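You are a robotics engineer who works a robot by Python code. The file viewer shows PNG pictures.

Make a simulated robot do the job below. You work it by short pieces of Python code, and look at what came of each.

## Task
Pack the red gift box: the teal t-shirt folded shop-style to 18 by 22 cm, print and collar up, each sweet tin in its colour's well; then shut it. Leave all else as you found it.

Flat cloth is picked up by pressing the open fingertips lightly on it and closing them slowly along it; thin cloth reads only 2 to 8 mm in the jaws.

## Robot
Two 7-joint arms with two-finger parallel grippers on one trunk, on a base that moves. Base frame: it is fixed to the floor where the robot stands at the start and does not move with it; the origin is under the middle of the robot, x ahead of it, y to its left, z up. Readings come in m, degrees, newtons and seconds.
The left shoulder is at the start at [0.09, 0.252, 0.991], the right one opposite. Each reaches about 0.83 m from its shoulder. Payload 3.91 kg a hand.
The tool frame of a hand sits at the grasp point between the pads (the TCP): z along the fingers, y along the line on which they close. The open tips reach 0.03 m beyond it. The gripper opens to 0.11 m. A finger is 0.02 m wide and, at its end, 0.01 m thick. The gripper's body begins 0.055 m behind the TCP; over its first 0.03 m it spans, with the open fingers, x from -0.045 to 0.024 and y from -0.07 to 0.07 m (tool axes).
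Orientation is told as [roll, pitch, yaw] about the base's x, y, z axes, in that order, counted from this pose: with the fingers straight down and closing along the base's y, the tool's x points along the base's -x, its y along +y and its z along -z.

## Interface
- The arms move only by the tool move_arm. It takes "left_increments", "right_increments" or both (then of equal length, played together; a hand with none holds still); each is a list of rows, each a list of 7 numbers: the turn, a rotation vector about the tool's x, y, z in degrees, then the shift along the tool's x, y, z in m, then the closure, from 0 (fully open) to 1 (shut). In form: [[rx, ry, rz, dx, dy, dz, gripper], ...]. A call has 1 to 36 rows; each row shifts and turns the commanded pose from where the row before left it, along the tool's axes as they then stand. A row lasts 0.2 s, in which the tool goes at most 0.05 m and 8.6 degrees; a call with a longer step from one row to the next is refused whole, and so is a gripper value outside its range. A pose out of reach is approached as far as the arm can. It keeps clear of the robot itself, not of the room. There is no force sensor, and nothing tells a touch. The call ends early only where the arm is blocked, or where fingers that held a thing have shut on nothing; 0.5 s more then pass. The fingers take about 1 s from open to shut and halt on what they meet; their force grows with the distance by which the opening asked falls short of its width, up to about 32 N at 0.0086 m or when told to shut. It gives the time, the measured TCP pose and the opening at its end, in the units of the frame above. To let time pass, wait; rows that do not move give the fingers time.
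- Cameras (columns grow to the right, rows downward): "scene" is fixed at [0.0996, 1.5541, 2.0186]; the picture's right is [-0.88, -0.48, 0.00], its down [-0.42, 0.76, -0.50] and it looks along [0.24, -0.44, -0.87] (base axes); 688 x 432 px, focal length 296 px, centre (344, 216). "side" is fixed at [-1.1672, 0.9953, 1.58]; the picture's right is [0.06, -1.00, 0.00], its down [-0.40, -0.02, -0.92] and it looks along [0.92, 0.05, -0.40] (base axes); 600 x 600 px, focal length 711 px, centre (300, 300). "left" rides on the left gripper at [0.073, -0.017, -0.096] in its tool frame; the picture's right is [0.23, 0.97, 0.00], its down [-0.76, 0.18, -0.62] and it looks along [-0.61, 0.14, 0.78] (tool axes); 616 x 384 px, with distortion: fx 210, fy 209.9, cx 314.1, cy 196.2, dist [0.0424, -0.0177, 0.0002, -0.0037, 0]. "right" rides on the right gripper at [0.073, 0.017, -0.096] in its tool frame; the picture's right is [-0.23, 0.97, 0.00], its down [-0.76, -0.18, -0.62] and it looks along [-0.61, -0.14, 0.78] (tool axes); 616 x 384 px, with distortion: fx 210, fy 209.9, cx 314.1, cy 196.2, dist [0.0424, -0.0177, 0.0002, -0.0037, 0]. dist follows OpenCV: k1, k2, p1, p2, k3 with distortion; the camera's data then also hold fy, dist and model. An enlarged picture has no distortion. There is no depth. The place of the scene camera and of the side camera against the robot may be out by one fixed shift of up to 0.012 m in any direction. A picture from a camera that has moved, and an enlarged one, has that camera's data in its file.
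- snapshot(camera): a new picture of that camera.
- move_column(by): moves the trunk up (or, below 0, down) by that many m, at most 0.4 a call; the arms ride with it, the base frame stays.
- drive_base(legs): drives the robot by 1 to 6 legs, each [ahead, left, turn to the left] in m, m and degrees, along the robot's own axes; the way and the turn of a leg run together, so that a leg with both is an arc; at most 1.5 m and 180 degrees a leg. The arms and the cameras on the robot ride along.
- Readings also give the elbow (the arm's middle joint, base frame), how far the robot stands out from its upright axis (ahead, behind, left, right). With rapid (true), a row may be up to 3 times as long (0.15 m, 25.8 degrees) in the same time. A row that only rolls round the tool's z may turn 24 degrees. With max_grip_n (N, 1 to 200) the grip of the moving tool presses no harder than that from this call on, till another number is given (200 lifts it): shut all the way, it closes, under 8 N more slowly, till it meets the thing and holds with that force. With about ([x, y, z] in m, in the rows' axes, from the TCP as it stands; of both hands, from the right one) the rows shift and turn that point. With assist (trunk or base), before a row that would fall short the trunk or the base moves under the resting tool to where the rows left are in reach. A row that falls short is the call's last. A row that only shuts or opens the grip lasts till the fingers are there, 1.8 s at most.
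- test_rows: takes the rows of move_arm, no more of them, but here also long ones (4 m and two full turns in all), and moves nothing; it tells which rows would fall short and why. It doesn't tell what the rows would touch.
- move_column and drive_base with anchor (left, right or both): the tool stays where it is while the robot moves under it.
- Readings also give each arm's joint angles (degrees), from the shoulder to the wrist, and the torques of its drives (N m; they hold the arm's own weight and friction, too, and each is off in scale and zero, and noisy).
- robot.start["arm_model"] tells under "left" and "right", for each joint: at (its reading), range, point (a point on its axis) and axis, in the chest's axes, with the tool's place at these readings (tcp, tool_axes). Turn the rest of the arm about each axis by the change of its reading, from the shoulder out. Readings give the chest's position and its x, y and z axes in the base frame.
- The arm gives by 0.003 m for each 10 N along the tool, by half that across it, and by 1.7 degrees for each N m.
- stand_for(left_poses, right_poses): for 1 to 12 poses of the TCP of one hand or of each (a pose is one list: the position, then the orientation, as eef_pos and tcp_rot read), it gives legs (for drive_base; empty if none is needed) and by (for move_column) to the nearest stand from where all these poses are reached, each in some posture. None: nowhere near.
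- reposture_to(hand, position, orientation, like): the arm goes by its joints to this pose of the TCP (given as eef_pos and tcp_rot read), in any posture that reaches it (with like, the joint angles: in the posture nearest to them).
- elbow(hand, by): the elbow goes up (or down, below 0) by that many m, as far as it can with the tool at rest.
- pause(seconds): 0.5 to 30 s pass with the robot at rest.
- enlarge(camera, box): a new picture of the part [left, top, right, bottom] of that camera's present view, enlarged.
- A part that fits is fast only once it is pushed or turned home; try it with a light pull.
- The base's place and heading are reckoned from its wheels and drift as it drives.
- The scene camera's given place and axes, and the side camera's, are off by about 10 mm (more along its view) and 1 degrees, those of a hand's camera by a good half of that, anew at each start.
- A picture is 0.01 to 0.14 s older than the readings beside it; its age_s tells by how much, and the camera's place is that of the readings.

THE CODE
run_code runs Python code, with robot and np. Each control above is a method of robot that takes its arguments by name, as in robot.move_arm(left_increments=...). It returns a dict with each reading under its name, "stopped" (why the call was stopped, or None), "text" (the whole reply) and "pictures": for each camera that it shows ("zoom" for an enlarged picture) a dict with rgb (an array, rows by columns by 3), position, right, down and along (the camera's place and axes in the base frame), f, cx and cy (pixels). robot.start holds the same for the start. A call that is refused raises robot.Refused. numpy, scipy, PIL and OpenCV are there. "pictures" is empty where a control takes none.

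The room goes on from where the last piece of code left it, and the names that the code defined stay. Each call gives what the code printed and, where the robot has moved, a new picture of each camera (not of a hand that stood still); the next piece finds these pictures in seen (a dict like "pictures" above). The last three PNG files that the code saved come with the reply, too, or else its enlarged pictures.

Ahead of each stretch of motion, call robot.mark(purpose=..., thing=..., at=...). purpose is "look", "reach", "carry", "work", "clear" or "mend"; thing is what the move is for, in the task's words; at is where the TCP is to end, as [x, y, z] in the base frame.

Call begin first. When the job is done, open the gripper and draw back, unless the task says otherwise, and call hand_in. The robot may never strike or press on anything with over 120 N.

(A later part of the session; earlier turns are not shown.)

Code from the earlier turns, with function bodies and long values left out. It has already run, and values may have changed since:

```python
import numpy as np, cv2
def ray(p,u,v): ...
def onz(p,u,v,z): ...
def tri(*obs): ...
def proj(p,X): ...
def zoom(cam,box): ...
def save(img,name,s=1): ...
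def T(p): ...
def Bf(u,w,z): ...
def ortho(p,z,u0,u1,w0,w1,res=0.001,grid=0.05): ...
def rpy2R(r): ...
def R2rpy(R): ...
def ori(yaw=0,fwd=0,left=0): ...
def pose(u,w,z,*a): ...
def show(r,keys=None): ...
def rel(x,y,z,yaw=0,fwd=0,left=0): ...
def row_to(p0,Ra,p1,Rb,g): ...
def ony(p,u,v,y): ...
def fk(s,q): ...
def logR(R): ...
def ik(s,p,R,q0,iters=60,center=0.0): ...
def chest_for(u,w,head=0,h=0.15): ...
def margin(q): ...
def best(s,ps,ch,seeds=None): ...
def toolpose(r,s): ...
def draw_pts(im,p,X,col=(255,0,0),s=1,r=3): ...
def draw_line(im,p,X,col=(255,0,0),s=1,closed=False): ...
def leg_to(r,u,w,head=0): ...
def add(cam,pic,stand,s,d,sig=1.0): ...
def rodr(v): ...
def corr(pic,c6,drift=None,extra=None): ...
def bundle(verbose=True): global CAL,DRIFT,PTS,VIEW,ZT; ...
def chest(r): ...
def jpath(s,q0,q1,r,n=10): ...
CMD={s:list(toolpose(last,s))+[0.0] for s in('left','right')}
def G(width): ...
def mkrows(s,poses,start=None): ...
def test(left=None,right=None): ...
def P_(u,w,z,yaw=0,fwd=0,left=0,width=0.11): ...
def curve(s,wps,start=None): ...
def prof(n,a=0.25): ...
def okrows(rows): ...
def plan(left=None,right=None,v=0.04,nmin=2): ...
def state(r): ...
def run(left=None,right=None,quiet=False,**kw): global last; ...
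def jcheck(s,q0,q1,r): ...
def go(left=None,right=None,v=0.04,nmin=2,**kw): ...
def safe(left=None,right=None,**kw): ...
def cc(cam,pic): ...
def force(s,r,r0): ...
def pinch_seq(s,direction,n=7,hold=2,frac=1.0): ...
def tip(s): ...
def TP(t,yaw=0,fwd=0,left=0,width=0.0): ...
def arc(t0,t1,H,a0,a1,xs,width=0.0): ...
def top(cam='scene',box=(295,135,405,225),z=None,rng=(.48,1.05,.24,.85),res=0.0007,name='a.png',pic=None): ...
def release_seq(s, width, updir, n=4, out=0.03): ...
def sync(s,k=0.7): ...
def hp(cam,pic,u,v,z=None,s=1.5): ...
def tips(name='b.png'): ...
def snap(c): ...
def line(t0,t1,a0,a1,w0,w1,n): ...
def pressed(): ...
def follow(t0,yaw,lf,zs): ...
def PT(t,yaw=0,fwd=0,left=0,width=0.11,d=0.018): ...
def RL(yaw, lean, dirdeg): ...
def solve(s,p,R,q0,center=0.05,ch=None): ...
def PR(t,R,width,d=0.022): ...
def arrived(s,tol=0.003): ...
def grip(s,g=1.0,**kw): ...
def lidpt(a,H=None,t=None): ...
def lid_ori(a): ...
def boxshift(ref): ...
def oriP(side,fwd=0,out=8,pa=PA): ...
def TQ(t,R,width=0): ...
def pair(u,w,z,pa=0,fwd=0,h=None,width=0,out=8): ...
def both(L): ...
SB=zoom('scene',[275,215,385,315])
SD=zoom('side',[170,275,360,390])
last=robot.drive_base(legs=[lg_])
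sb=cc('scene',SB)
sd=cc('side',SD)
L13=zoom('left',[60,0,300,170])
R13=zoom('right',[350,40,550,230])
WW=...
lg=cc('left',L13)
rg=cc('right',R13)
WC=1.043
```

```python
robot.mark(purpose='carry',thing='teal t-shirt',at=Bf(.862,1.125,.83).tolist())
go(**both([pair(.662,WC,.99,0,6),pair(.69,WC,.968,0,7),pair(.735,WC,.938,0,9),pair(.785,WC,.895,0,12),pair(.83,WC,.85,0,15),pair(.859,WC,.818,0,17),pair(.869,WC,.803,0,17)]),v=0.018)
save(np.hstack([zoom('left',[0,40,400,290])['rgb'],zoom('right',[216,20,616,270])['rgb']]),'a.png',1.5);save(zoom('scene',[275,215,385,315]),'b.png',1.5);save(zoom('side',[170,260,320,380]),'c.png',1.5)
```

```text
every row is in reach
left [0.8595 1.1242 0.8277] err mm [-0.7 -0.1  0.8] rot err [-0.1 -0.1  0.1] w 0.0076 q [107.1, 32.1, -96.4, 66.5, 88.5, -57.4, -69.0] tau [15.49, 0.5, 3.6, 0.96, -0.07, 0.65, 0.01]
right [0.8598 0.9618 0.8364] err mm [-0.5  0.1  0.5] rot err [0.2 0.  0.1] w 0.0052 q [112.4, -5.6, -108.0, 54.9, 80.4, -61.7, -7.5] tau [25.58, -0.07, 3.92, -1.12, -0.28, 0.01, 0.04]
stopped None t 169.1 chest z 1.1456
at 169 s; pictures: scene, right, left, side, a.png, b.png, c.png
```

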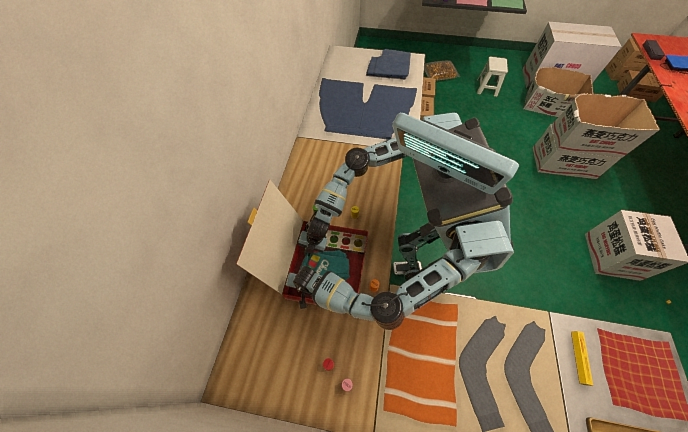

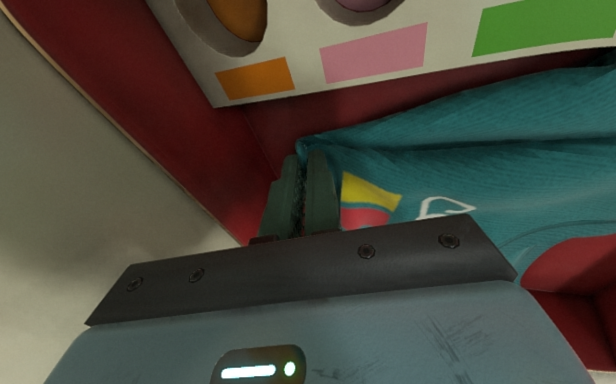

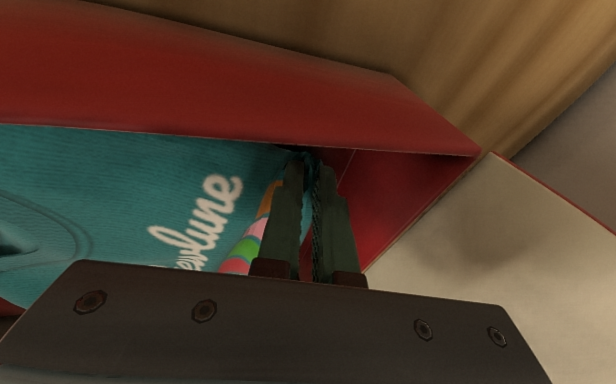

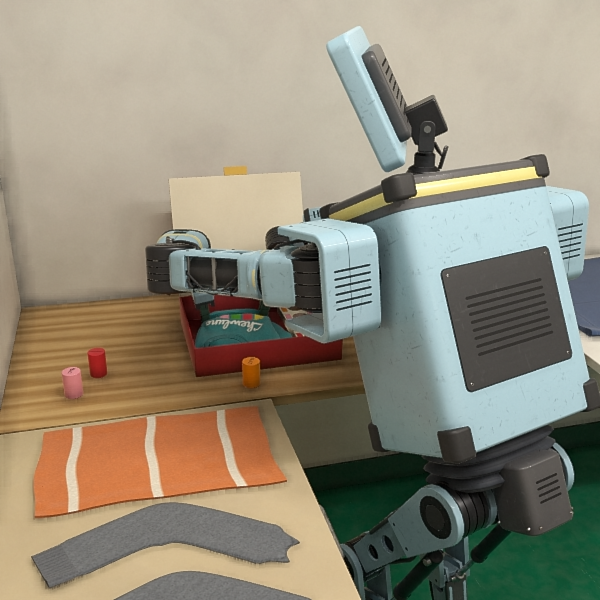

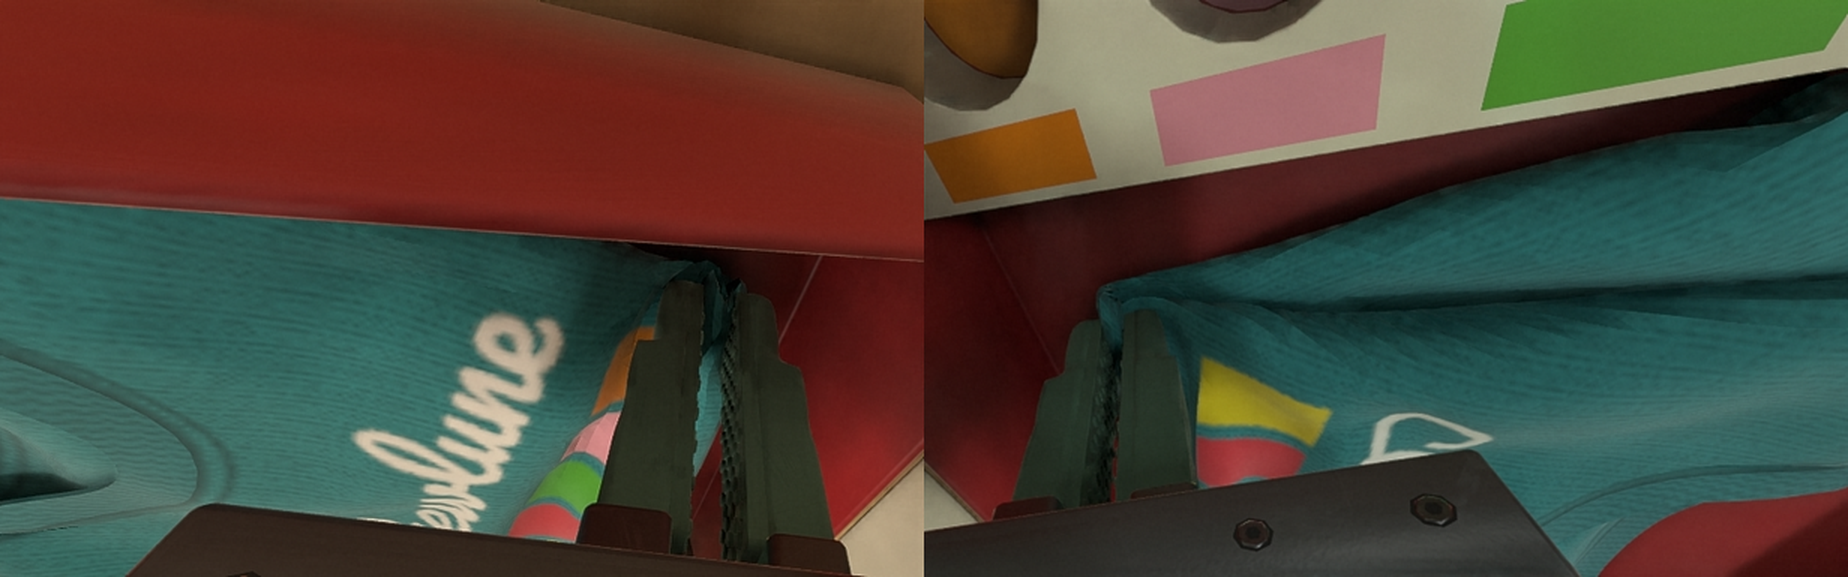

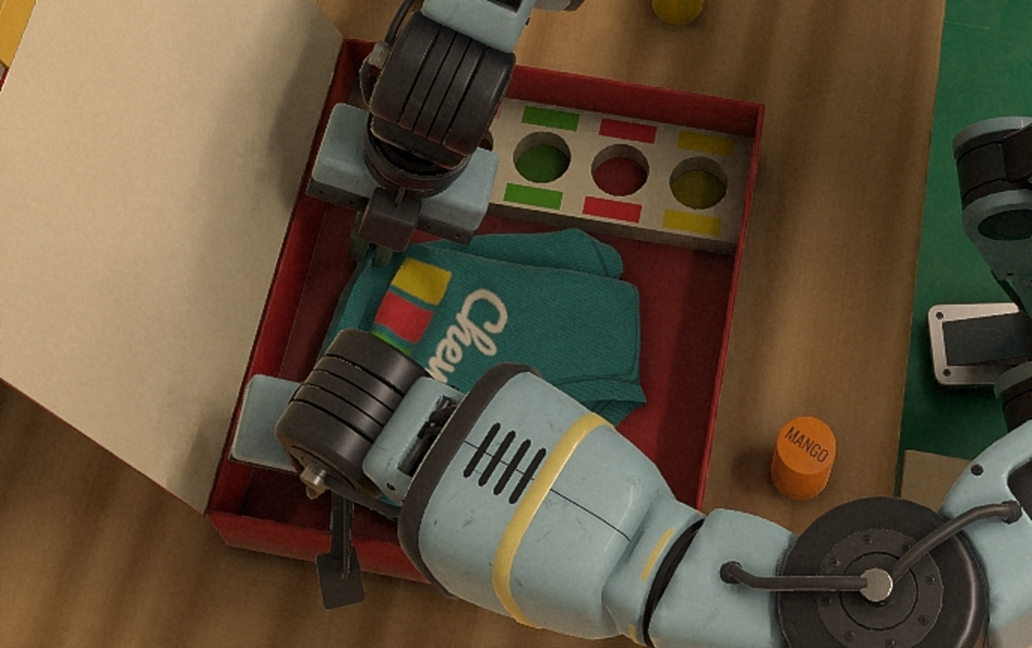

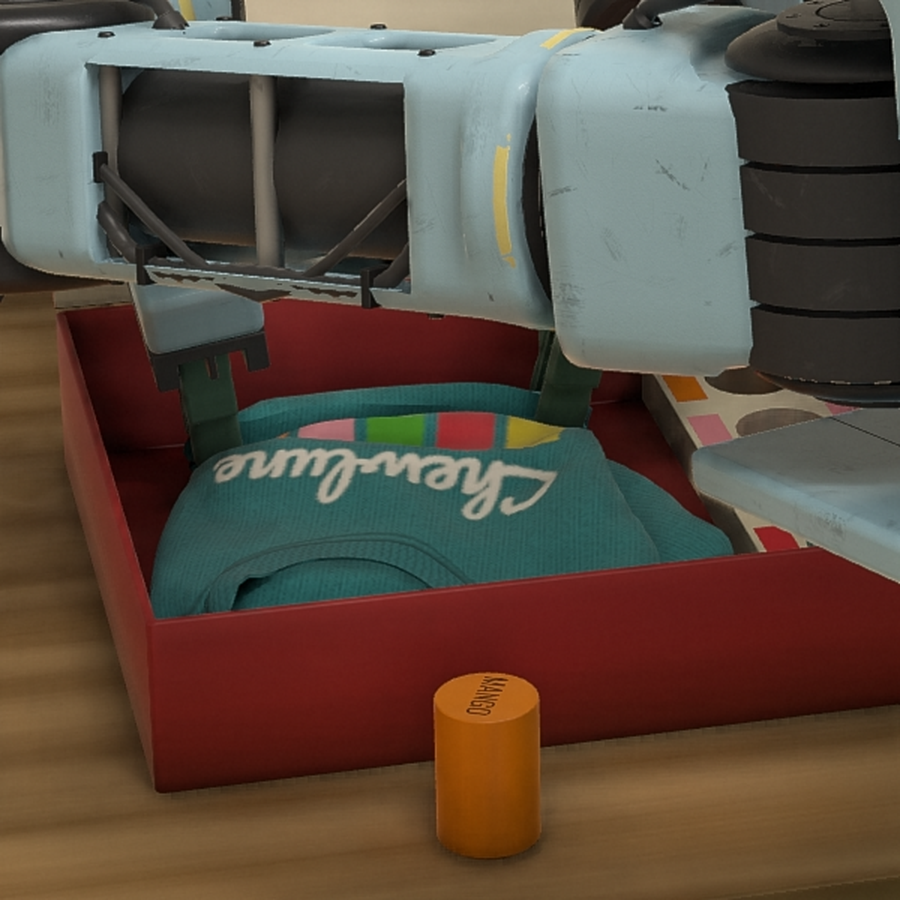

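```python
SB2=zoom('scene',[285,235,365,310]);sb=cc('scene',SB2)
pl_=cc('left',snap('left'));pr_=cc('right',snap('right'))
save(np.hstack([ortho(p,z,.60,.92,.89,1.19,0.0005,0.02) for p,z in((sb,.797),(pr_,.80))]),'a.png')
save(zoom('right',[400,20,616,260]),'b.png',1.5)
```

```text
at 169 s; pictures: a.png, b.png
```

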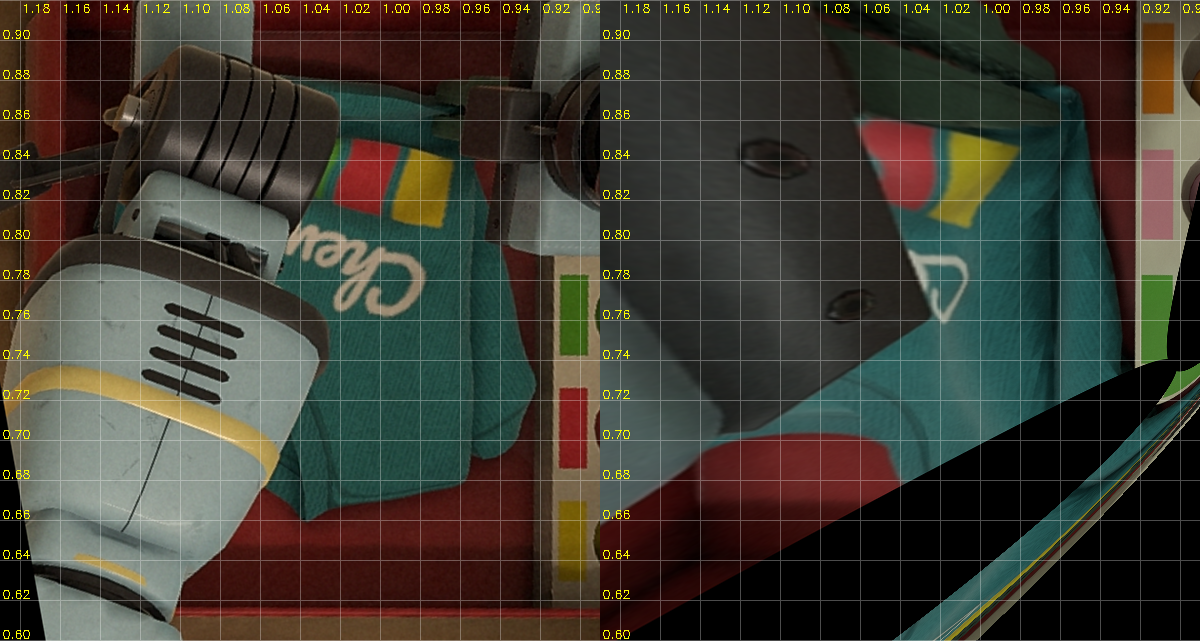

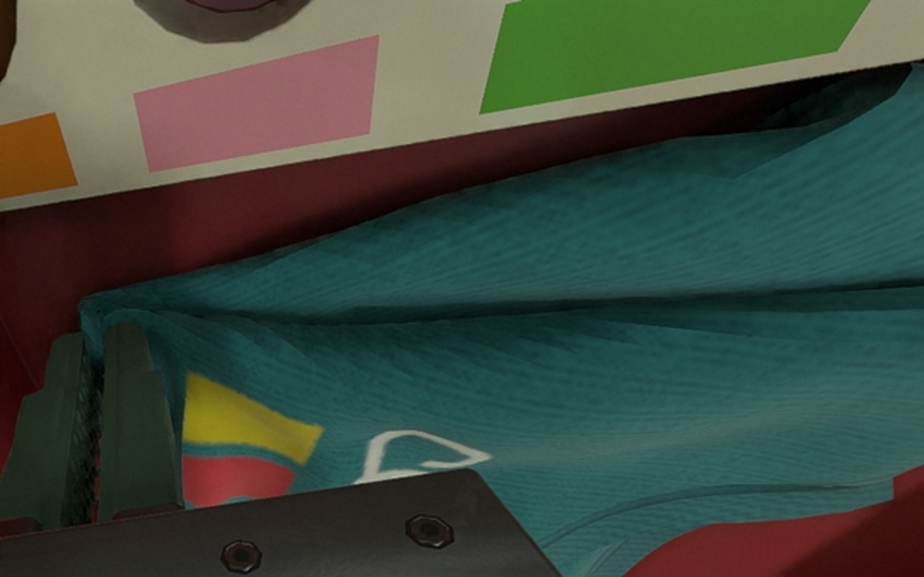

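```python
robot.mark(purpose='mend',thing='teal t-shirt',at=Bf(.72,1.10,.90).tolist())
grip('left',G(.022),quiet=True)
t0=tip('left')
go(left=[TQ(t0+[-.006,0,.04],oriP('left',17,8,0),.022),TQ((.80,1.11,.88),oriP('left',12,5,0),.022),TQ((.745,1.09,.885),oriP('left',6,0,0),.022)],v=0.03)
save(zoom('left',[120,20,520,290]),'a.png',1.5);save(zoom('side',[170,260,320,380]),'c.png',1.5)
save(ortho(cc('left',snap('left')),.80,.60,.92,.89,1.19,0.0005,0.02),'b.png')
```

```text
every row is in reach
left [0.7414 1.0897 0.9152] err mm [-0.5 -0.3  0.4] rot err [ 0.1 -0.1  0.2] w 0.0216 q [120.9, 42.7, -100.5, 99.4, 87.3, -77.3, -47.5] tau [12.73, -1.07, 5.12, 0.25, 0.09, 0.21, -0.04]
right [0.86   0.9616 0.8364] err mm [-0.2 -0.1  0.5] rot err [0.2 0.  0.1] w 0.0052 q [112.8, -5.4, -107.9, 55.3, 80.4, -61.9, -7.4] tau [24.61, -0.49, 3.87, -1.55, -0.24, 0.07, -0.02]
stopped None t 172.3 chest z 1.1438
at 173 s; pictures: scene, left, side, a.png, c.png, b.png
```

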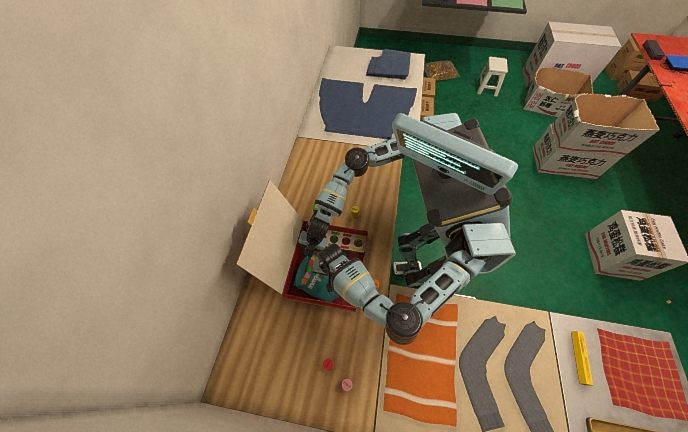

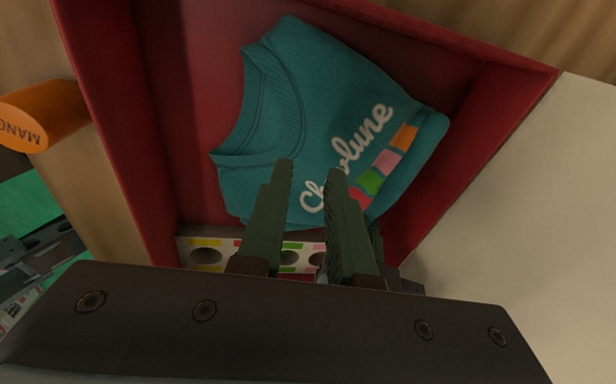

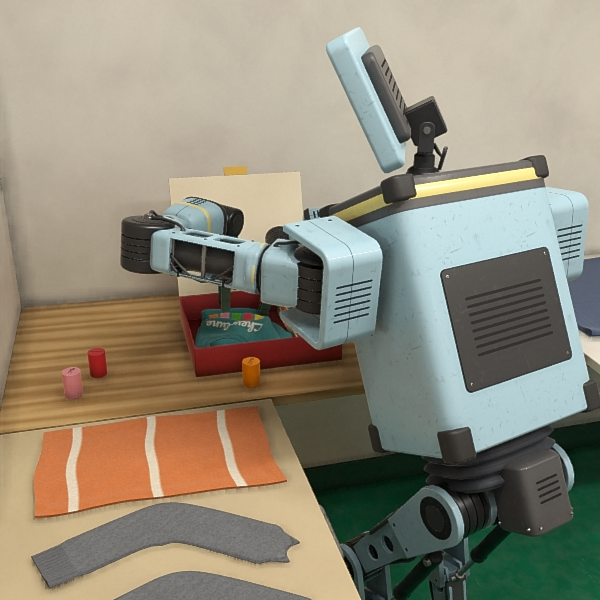

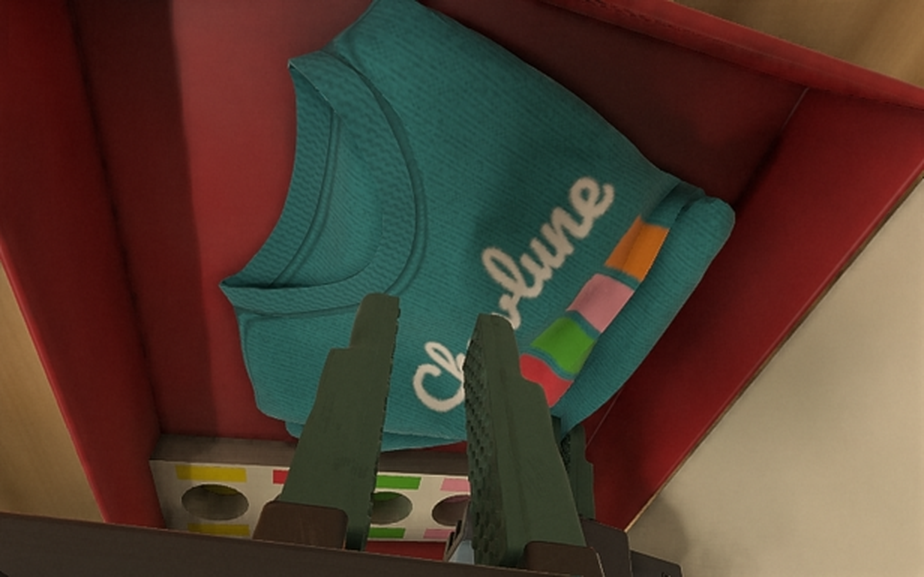

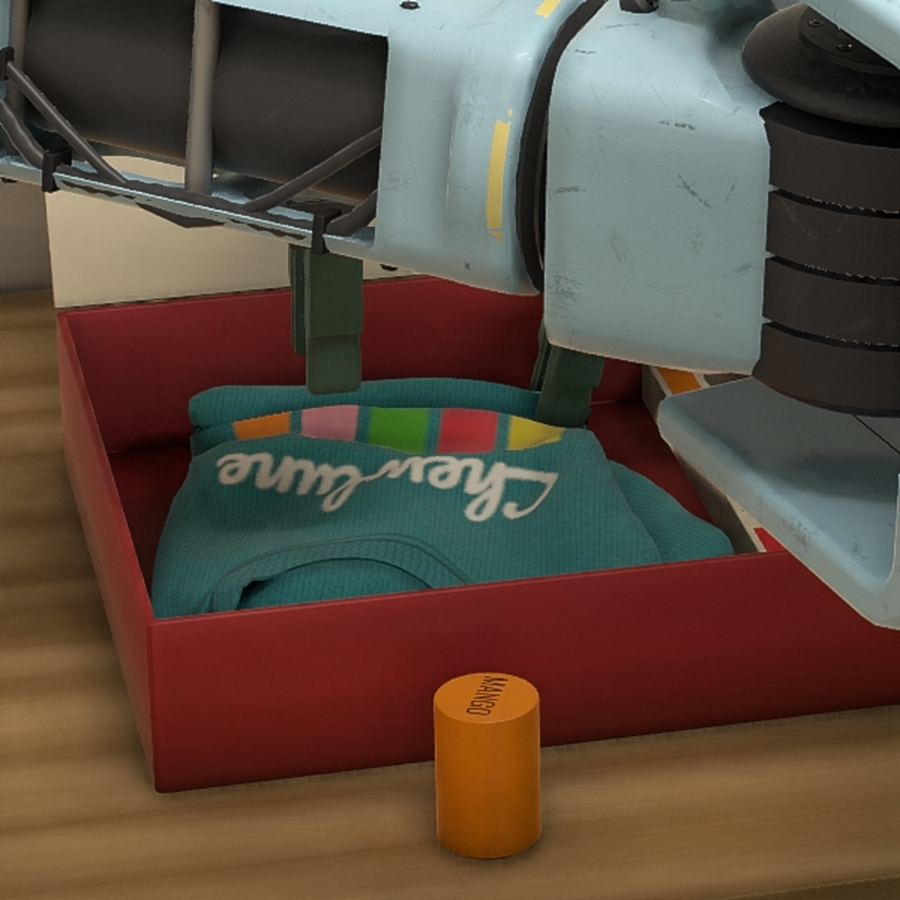

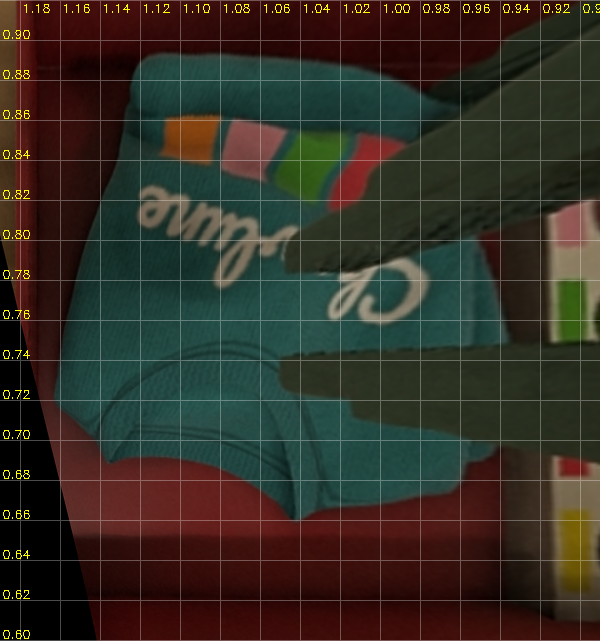

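```python
Rv=oriP('left',0,0,14)
sync('left',.6)
go(left=[TQ((.748,1.128,.85),Rv,.022),TQ((.748,1.137,.81),Rv,.022)],v=0.03,quiet=True);r_free=last
go(left=[TQ((.748,1.137,.7865),Rv,.022)],v=0.008)
print(force('left',last,r_free))
save(zoom('side',[170,260,320,380]),'c.png',1.5)
```

```text
every row is in reach
every row is in reach
left [0.7485 1.1369 0.8195] err mm [ 0.5 -0.1  3. ] rot err [ 0.1 -0.1 -0. ] w 0.0214 q [111.1, 40.5, -103.3, 84.9, 86.9, -72.7, -45.4] tau [10.97, 0.6, 2.94, 1.32, 0.11, -0.01, -0.01]
right [0.8599 0.9615 0.8364] err mm [-0.3 -0.1  0.5] rot err [ 0.2 -0.1  0.1] w 0.0052 q [112.4, -5.5, -108.0, 55.0, 80.3, -61.7, -7.5] tau [24.54, -0.69, 4.02, -2.23, -0.17, 0.07, -0.08]
stopped None t 176.3 chest z 1.1451
[ 5.1 -0.3  1.4]
at 176 s; pictures: scene, left, side, c.png
```

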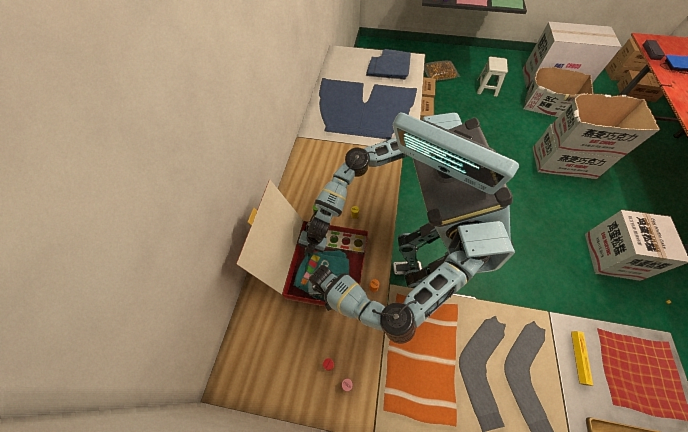

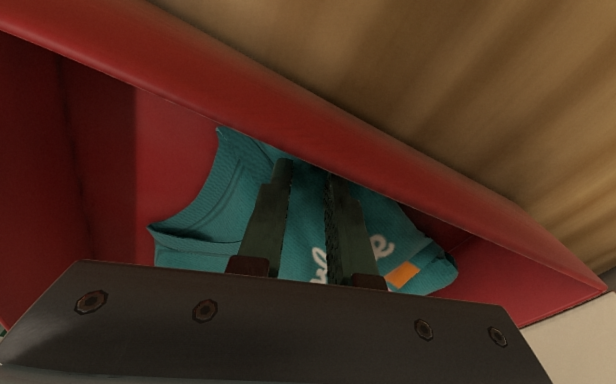

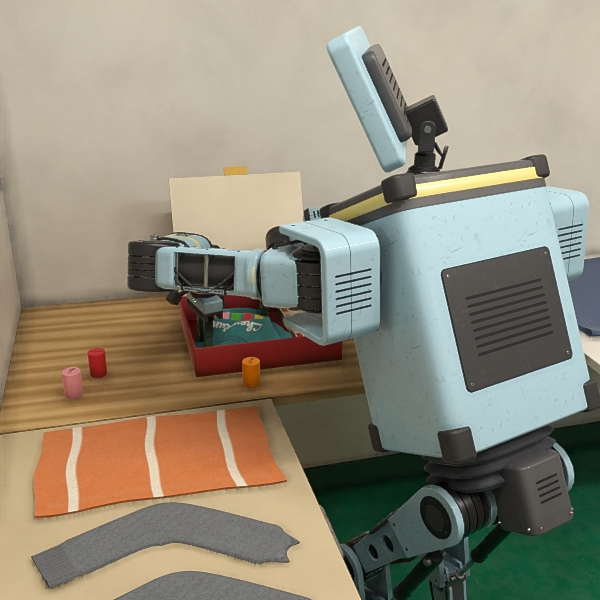

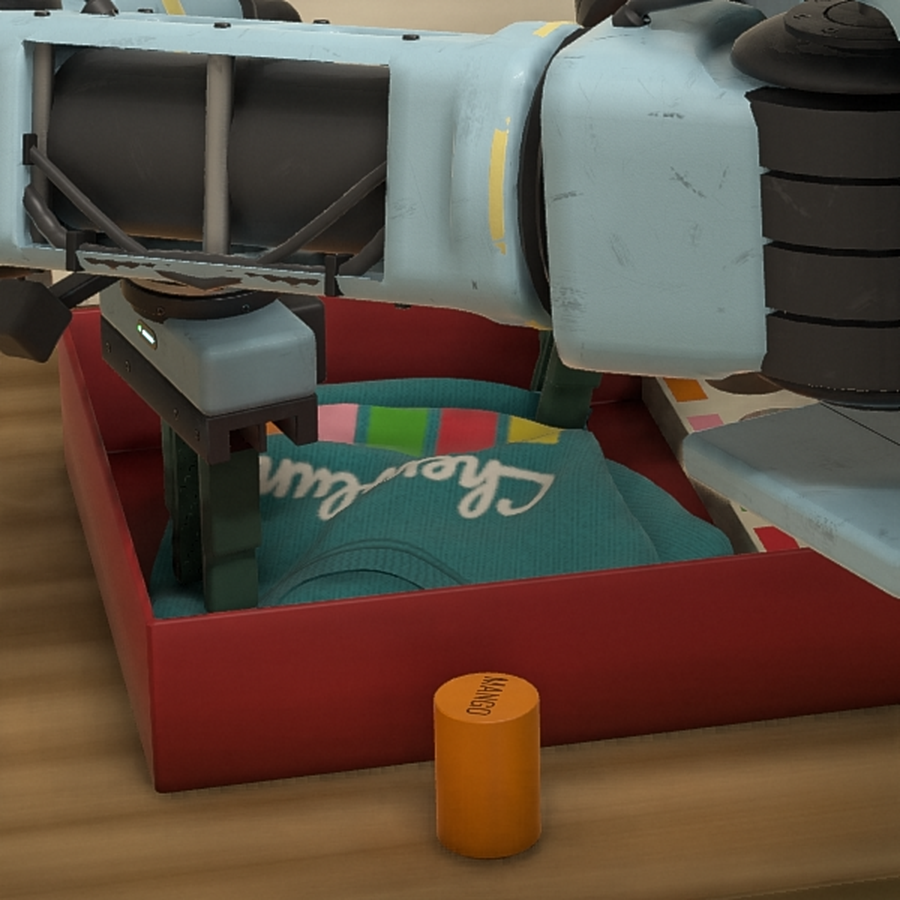

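```python
ANC=np.array([.865,.965,0]);P0=np.array([.748,1.137,0])
def swing(a,z=.7882):
    return TQ(ANC+rodr([0,0,np.radians(a)])@(P0-ANC)+[0,0,z],oriP('left',0,0,14+a),.022)
print(T(swing(8)[0]),T(swing(14)[0]))
```

```text
[0.7252 1.119  0.8182] [0.7099 1.1036 0.8182]
at 176 s; pictures: none, as the robot has not moved
```

```python
robot.mark(purpose='work',thing='teal t-shirt',at=swing(14)[0].tolist())
safe(left=[swing(0)]+[swing(a) for a in 8*prof(6)])
save(zoom('side',[170,260,320,380]),'c.png',1.5);save(zoom('left',[100,60,500,300]),'a.png',1.5);save(zoom('scene',[285,235,365,310]),'b.png',1.5)
```

```text
every row is in reach
left [0.7258 1.1199 0.8202] err mm [0.6 0.9 2. ] rot err [ 0.1 -0.2 -0. ] w 0.0212 q [111.5, 42.5, -104.3, 92.2, 85.1, -72.2, -31.9] tau [11.5, -0.45, 3.7, 1.77, 0.32, -0.37, 0.03]
right [0.8602 0.9616 0.8361] err mm [ 0.  -0.   0.2] rot err [0.2 0.  0.1] w 0.0052 q [112.2, -5.6, -108.1, 54.6, 80.4, -61.6, -7.7] tau [25.56, -0.27, 3.94, -1.44, -0.22, -0.03, 0.01]
stopped None t 178.0 chest z 1.1465
at 178 s; pictures: scene, left, side, c.png, a.png, b.png
```

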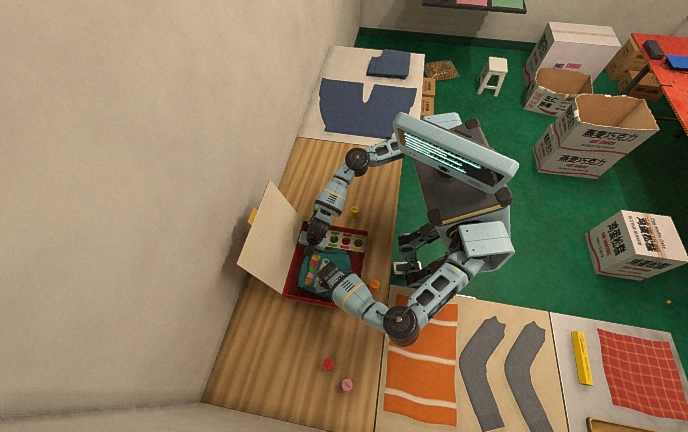

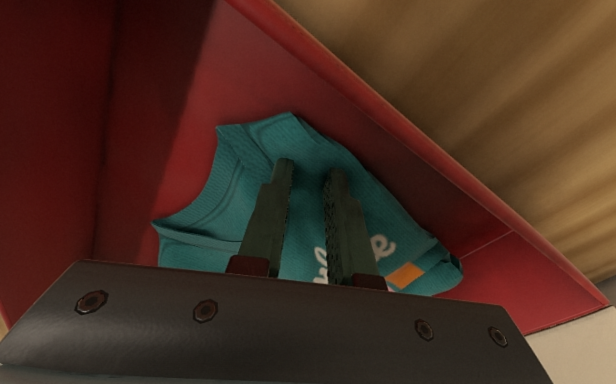

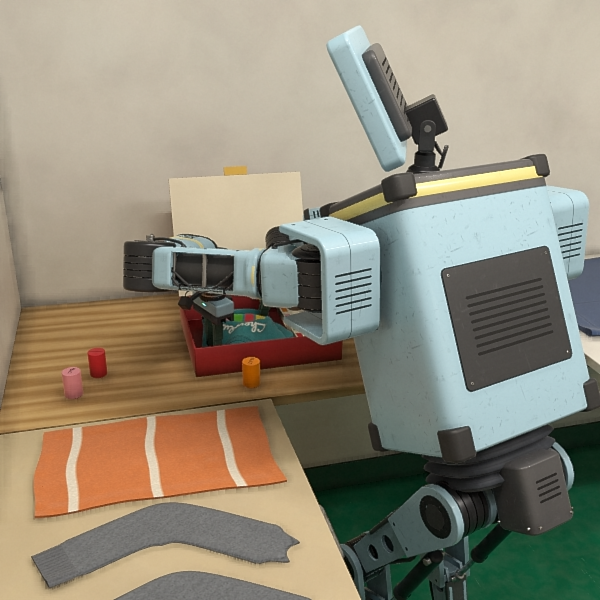

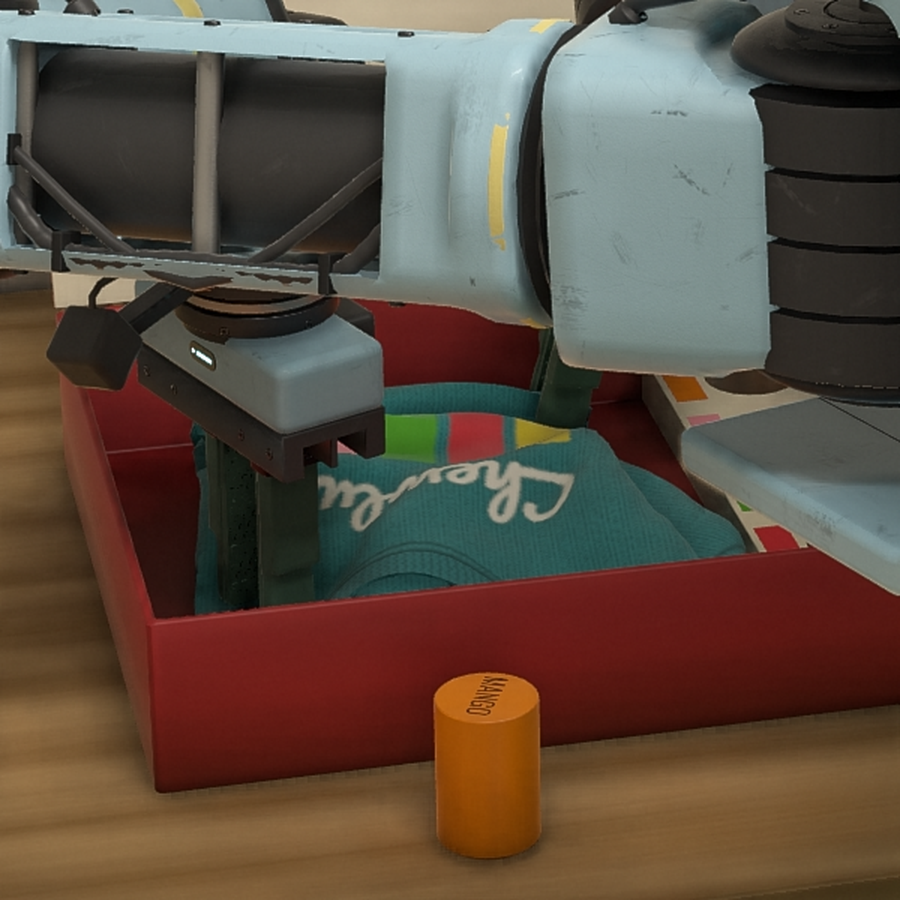

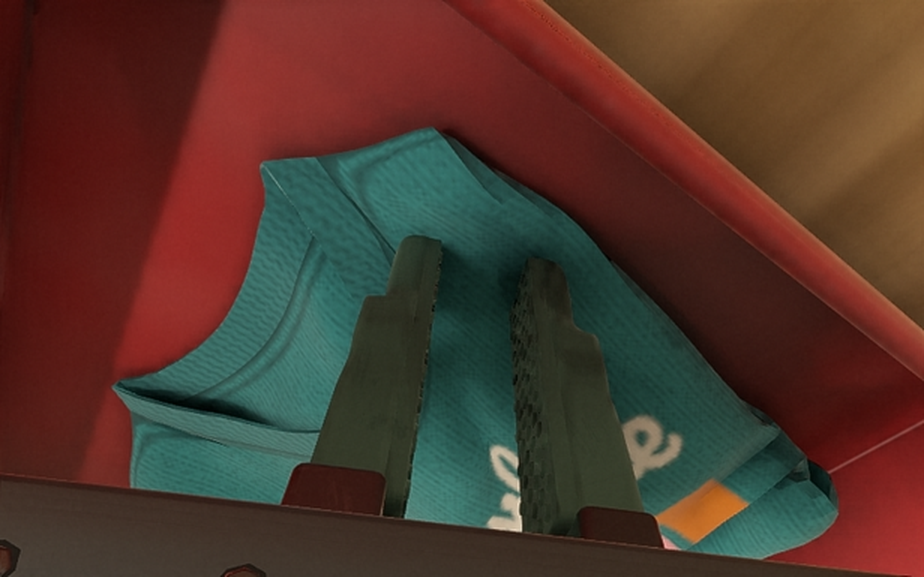

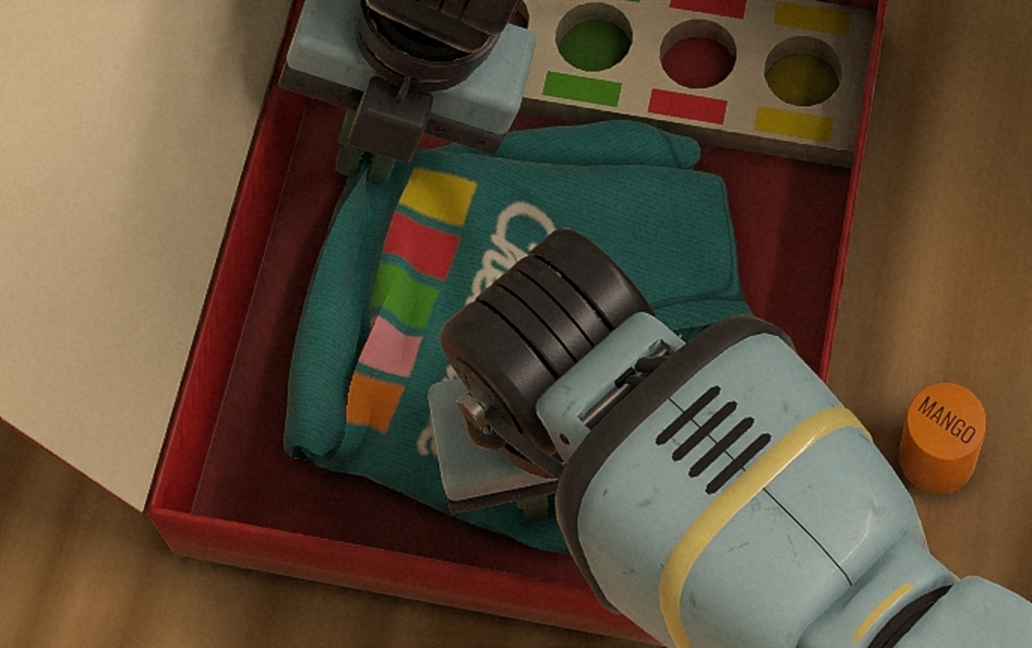

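```python
state(last)
p=top('scene',(275,215,385,315),z=0.79,rng=(.58,.95,.80,1.21),res=0.0005,name='a.png')
save(zoom('side',[170,260,320,380]),'b.png')
save(np.hstack([snap('left')['rgb'],snap('right')['rgb']]),'c.png',1.3)
```

```text
left [0.7258 1.1199 0.8202] err mm [0.6 0.9 2. ] rot err [ 0.1 -0.2 -0. ] w 0.0212 q [111.5, 42.5, -104.3, 92.2, 85.1, -72.2, -31.9] tau [11.5, -0.45, 3.7, 1.77, 0.32, -0.37, 0.03]
right [0.8602 0.9616 0.8361] err mm [ 0.  -0.   0.2] rot err [0.2 0.  0.1] w 0.0052 q [112.2, -5.6, -108.1, 54.6, 80.4, -61.6, -7.7] tau [25.56, -0.27, 3.94, -1.44, -0.22, -0.03, 0.01]
stopped None t 178.0 chest z 1.1465
at 178 s; pictures: a.png, b.png, c.png
```

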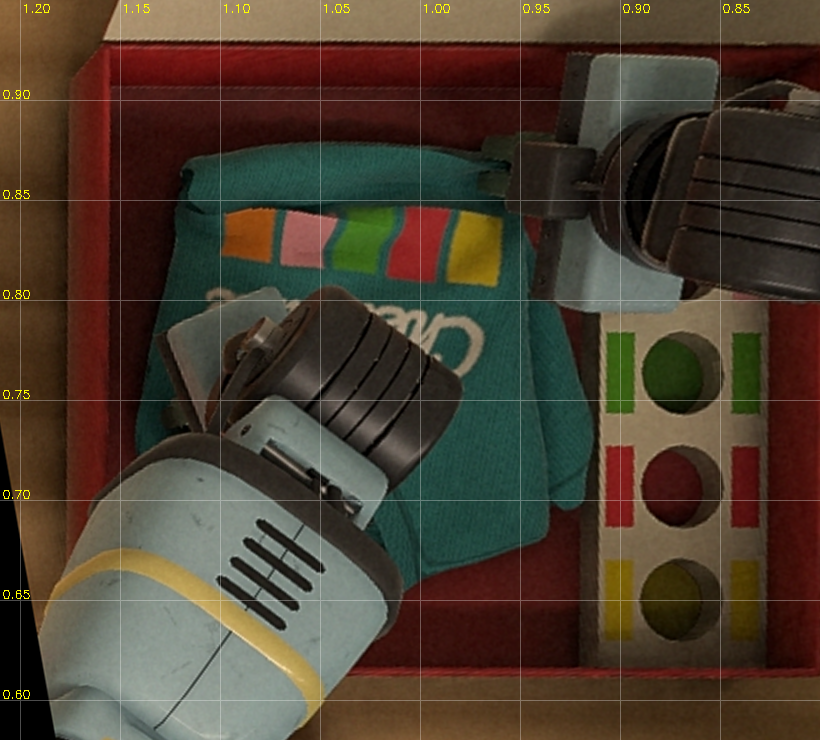

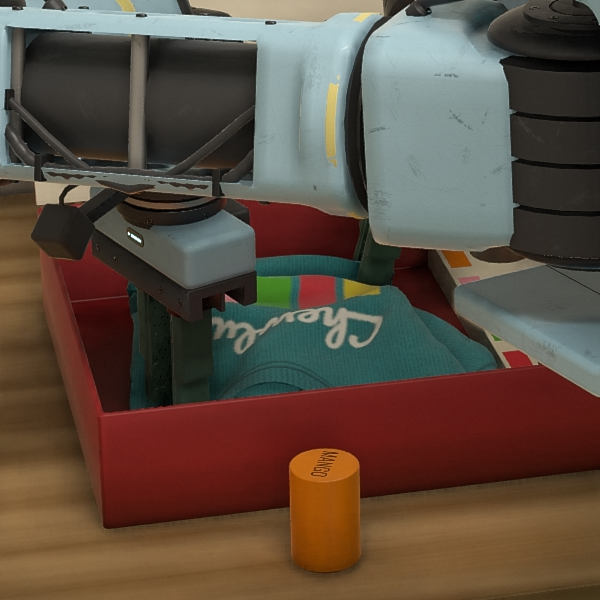

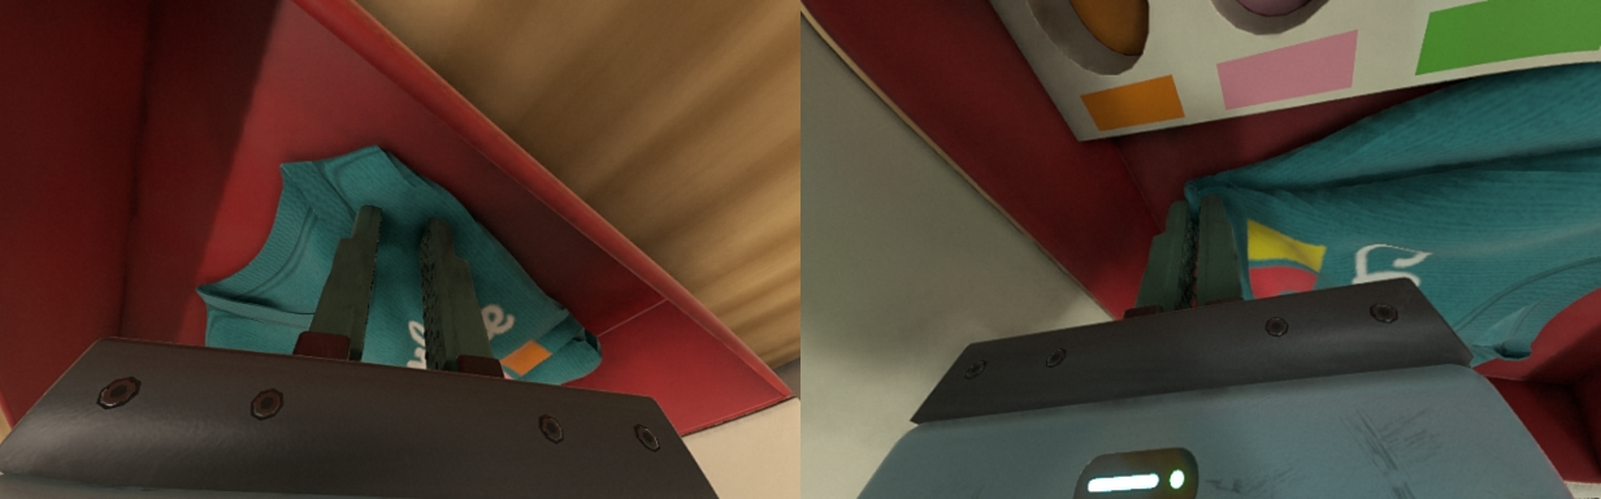

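```python
pl=snap('left');pr=snap('right')
L=ortho(cc('left',pl),0.789,.58,.95,.80,1.21,0.0005,0.05);R_=ortho(cc('right',pr),0.792,.58,.95,.80,1.21,0.0005,0.05)
save(L,'a.png');save(R_,'b.png')
for nm,(u,v) in dict(lsh=(380,147),lcol=(281,164),rcol=(198,288),bl=(600,345)).items(): print(nm,hp('left',pl,u,v,z=0.789,s=1.3))
```

```text
lsh [0.6963 1.146  0.789 ]
lcol [0.6661 1.116  0.789 ]
rcol [0.6519 1.0163 0.789 ]
bl [0.9024 1.1163 0.789 ]
at 178 s; pictures: a.png, b.png
```

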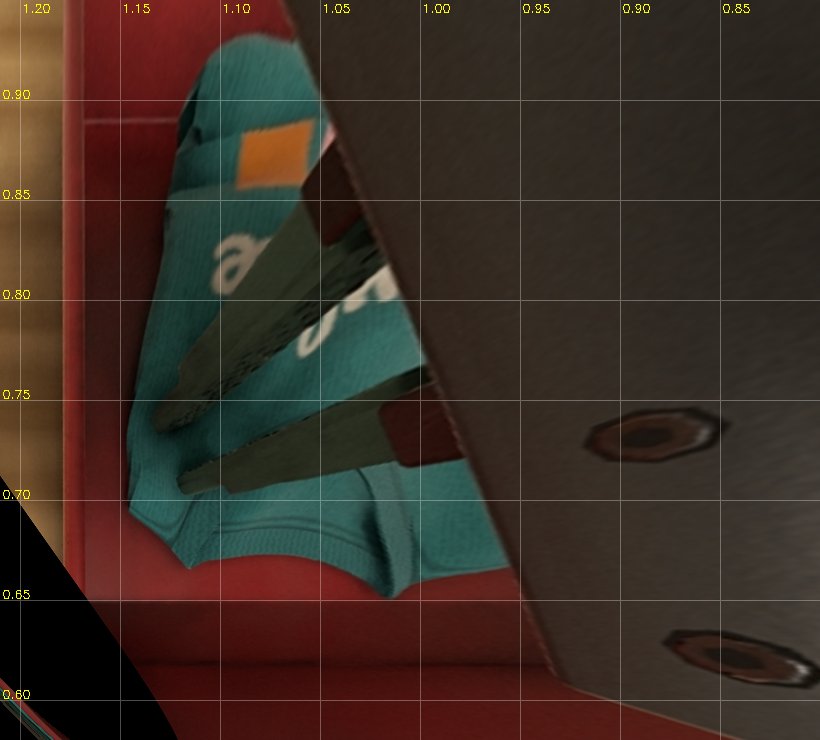

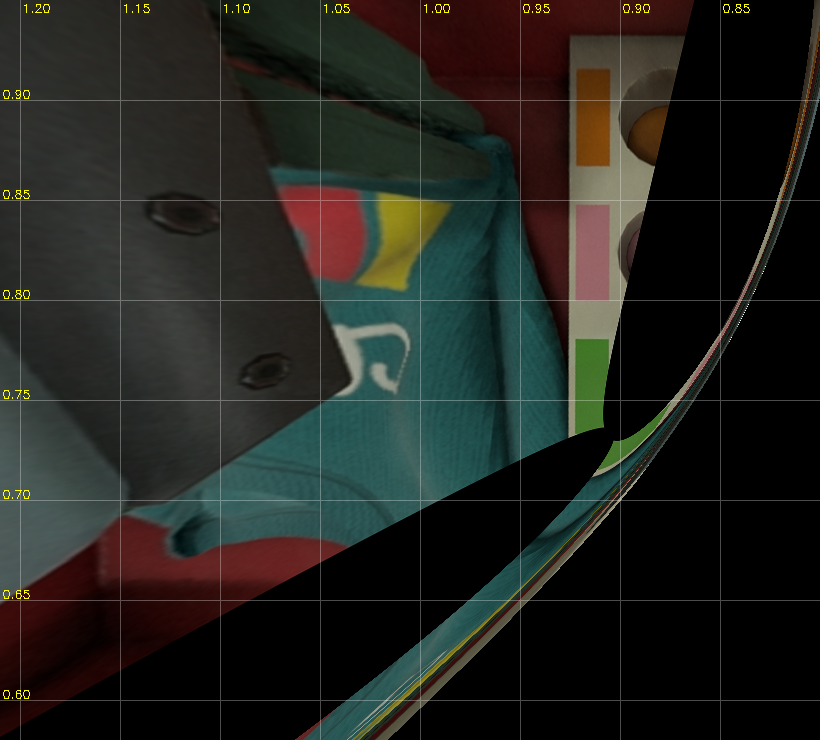

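```python
robot.mark(purpose='work',thing='teal t-shirt',at=list(swing(14)[0]))
go(left=[swing(11),swing(14)],v=0.008)
p=top('scene',(275,215,385,315),z=0.79,rng=(.58,.95,.80,1.21),res=0.0005,name='a.png')
pl=snap('left');pr=snap('right')
L=ortho(cc('left',pl),0.789,.58,.95,.80,1.21,0.0005,0.05);save(L,'b.png')
save(zoom('side',[170,260,320,380]),'c.png')
```

```text
every row is in reach
left [0.7111 1.1045 0.8203] err mm [1.3 0.9 2.1] rot err [ 0.1 -0.2 -0.3] w 0.0212 q [111.2, 43.3, -104.2, 96.9, 83.4, -72.6, -22.0] tau [10.74, -1.16, 3.83, 1.85, 0.4, -0.19, 0.0]
right [0.8605 0.9615 0.8361] err mm [ 0.3 -0.1  0.2] rot err [0.2 0.  0.1] w 0.0052 q [112.2, -5.6, -108.1, 54.6, 80.4, -61.6, -7.7] tau [25.17, -0.19, 3.93, -1.67, -0.23, 0.02, 0.03]
stopped None t 179.5 chest z 1.1464
at 180 s; pictures: scene, left, side, a.png, b.png, c.png
```

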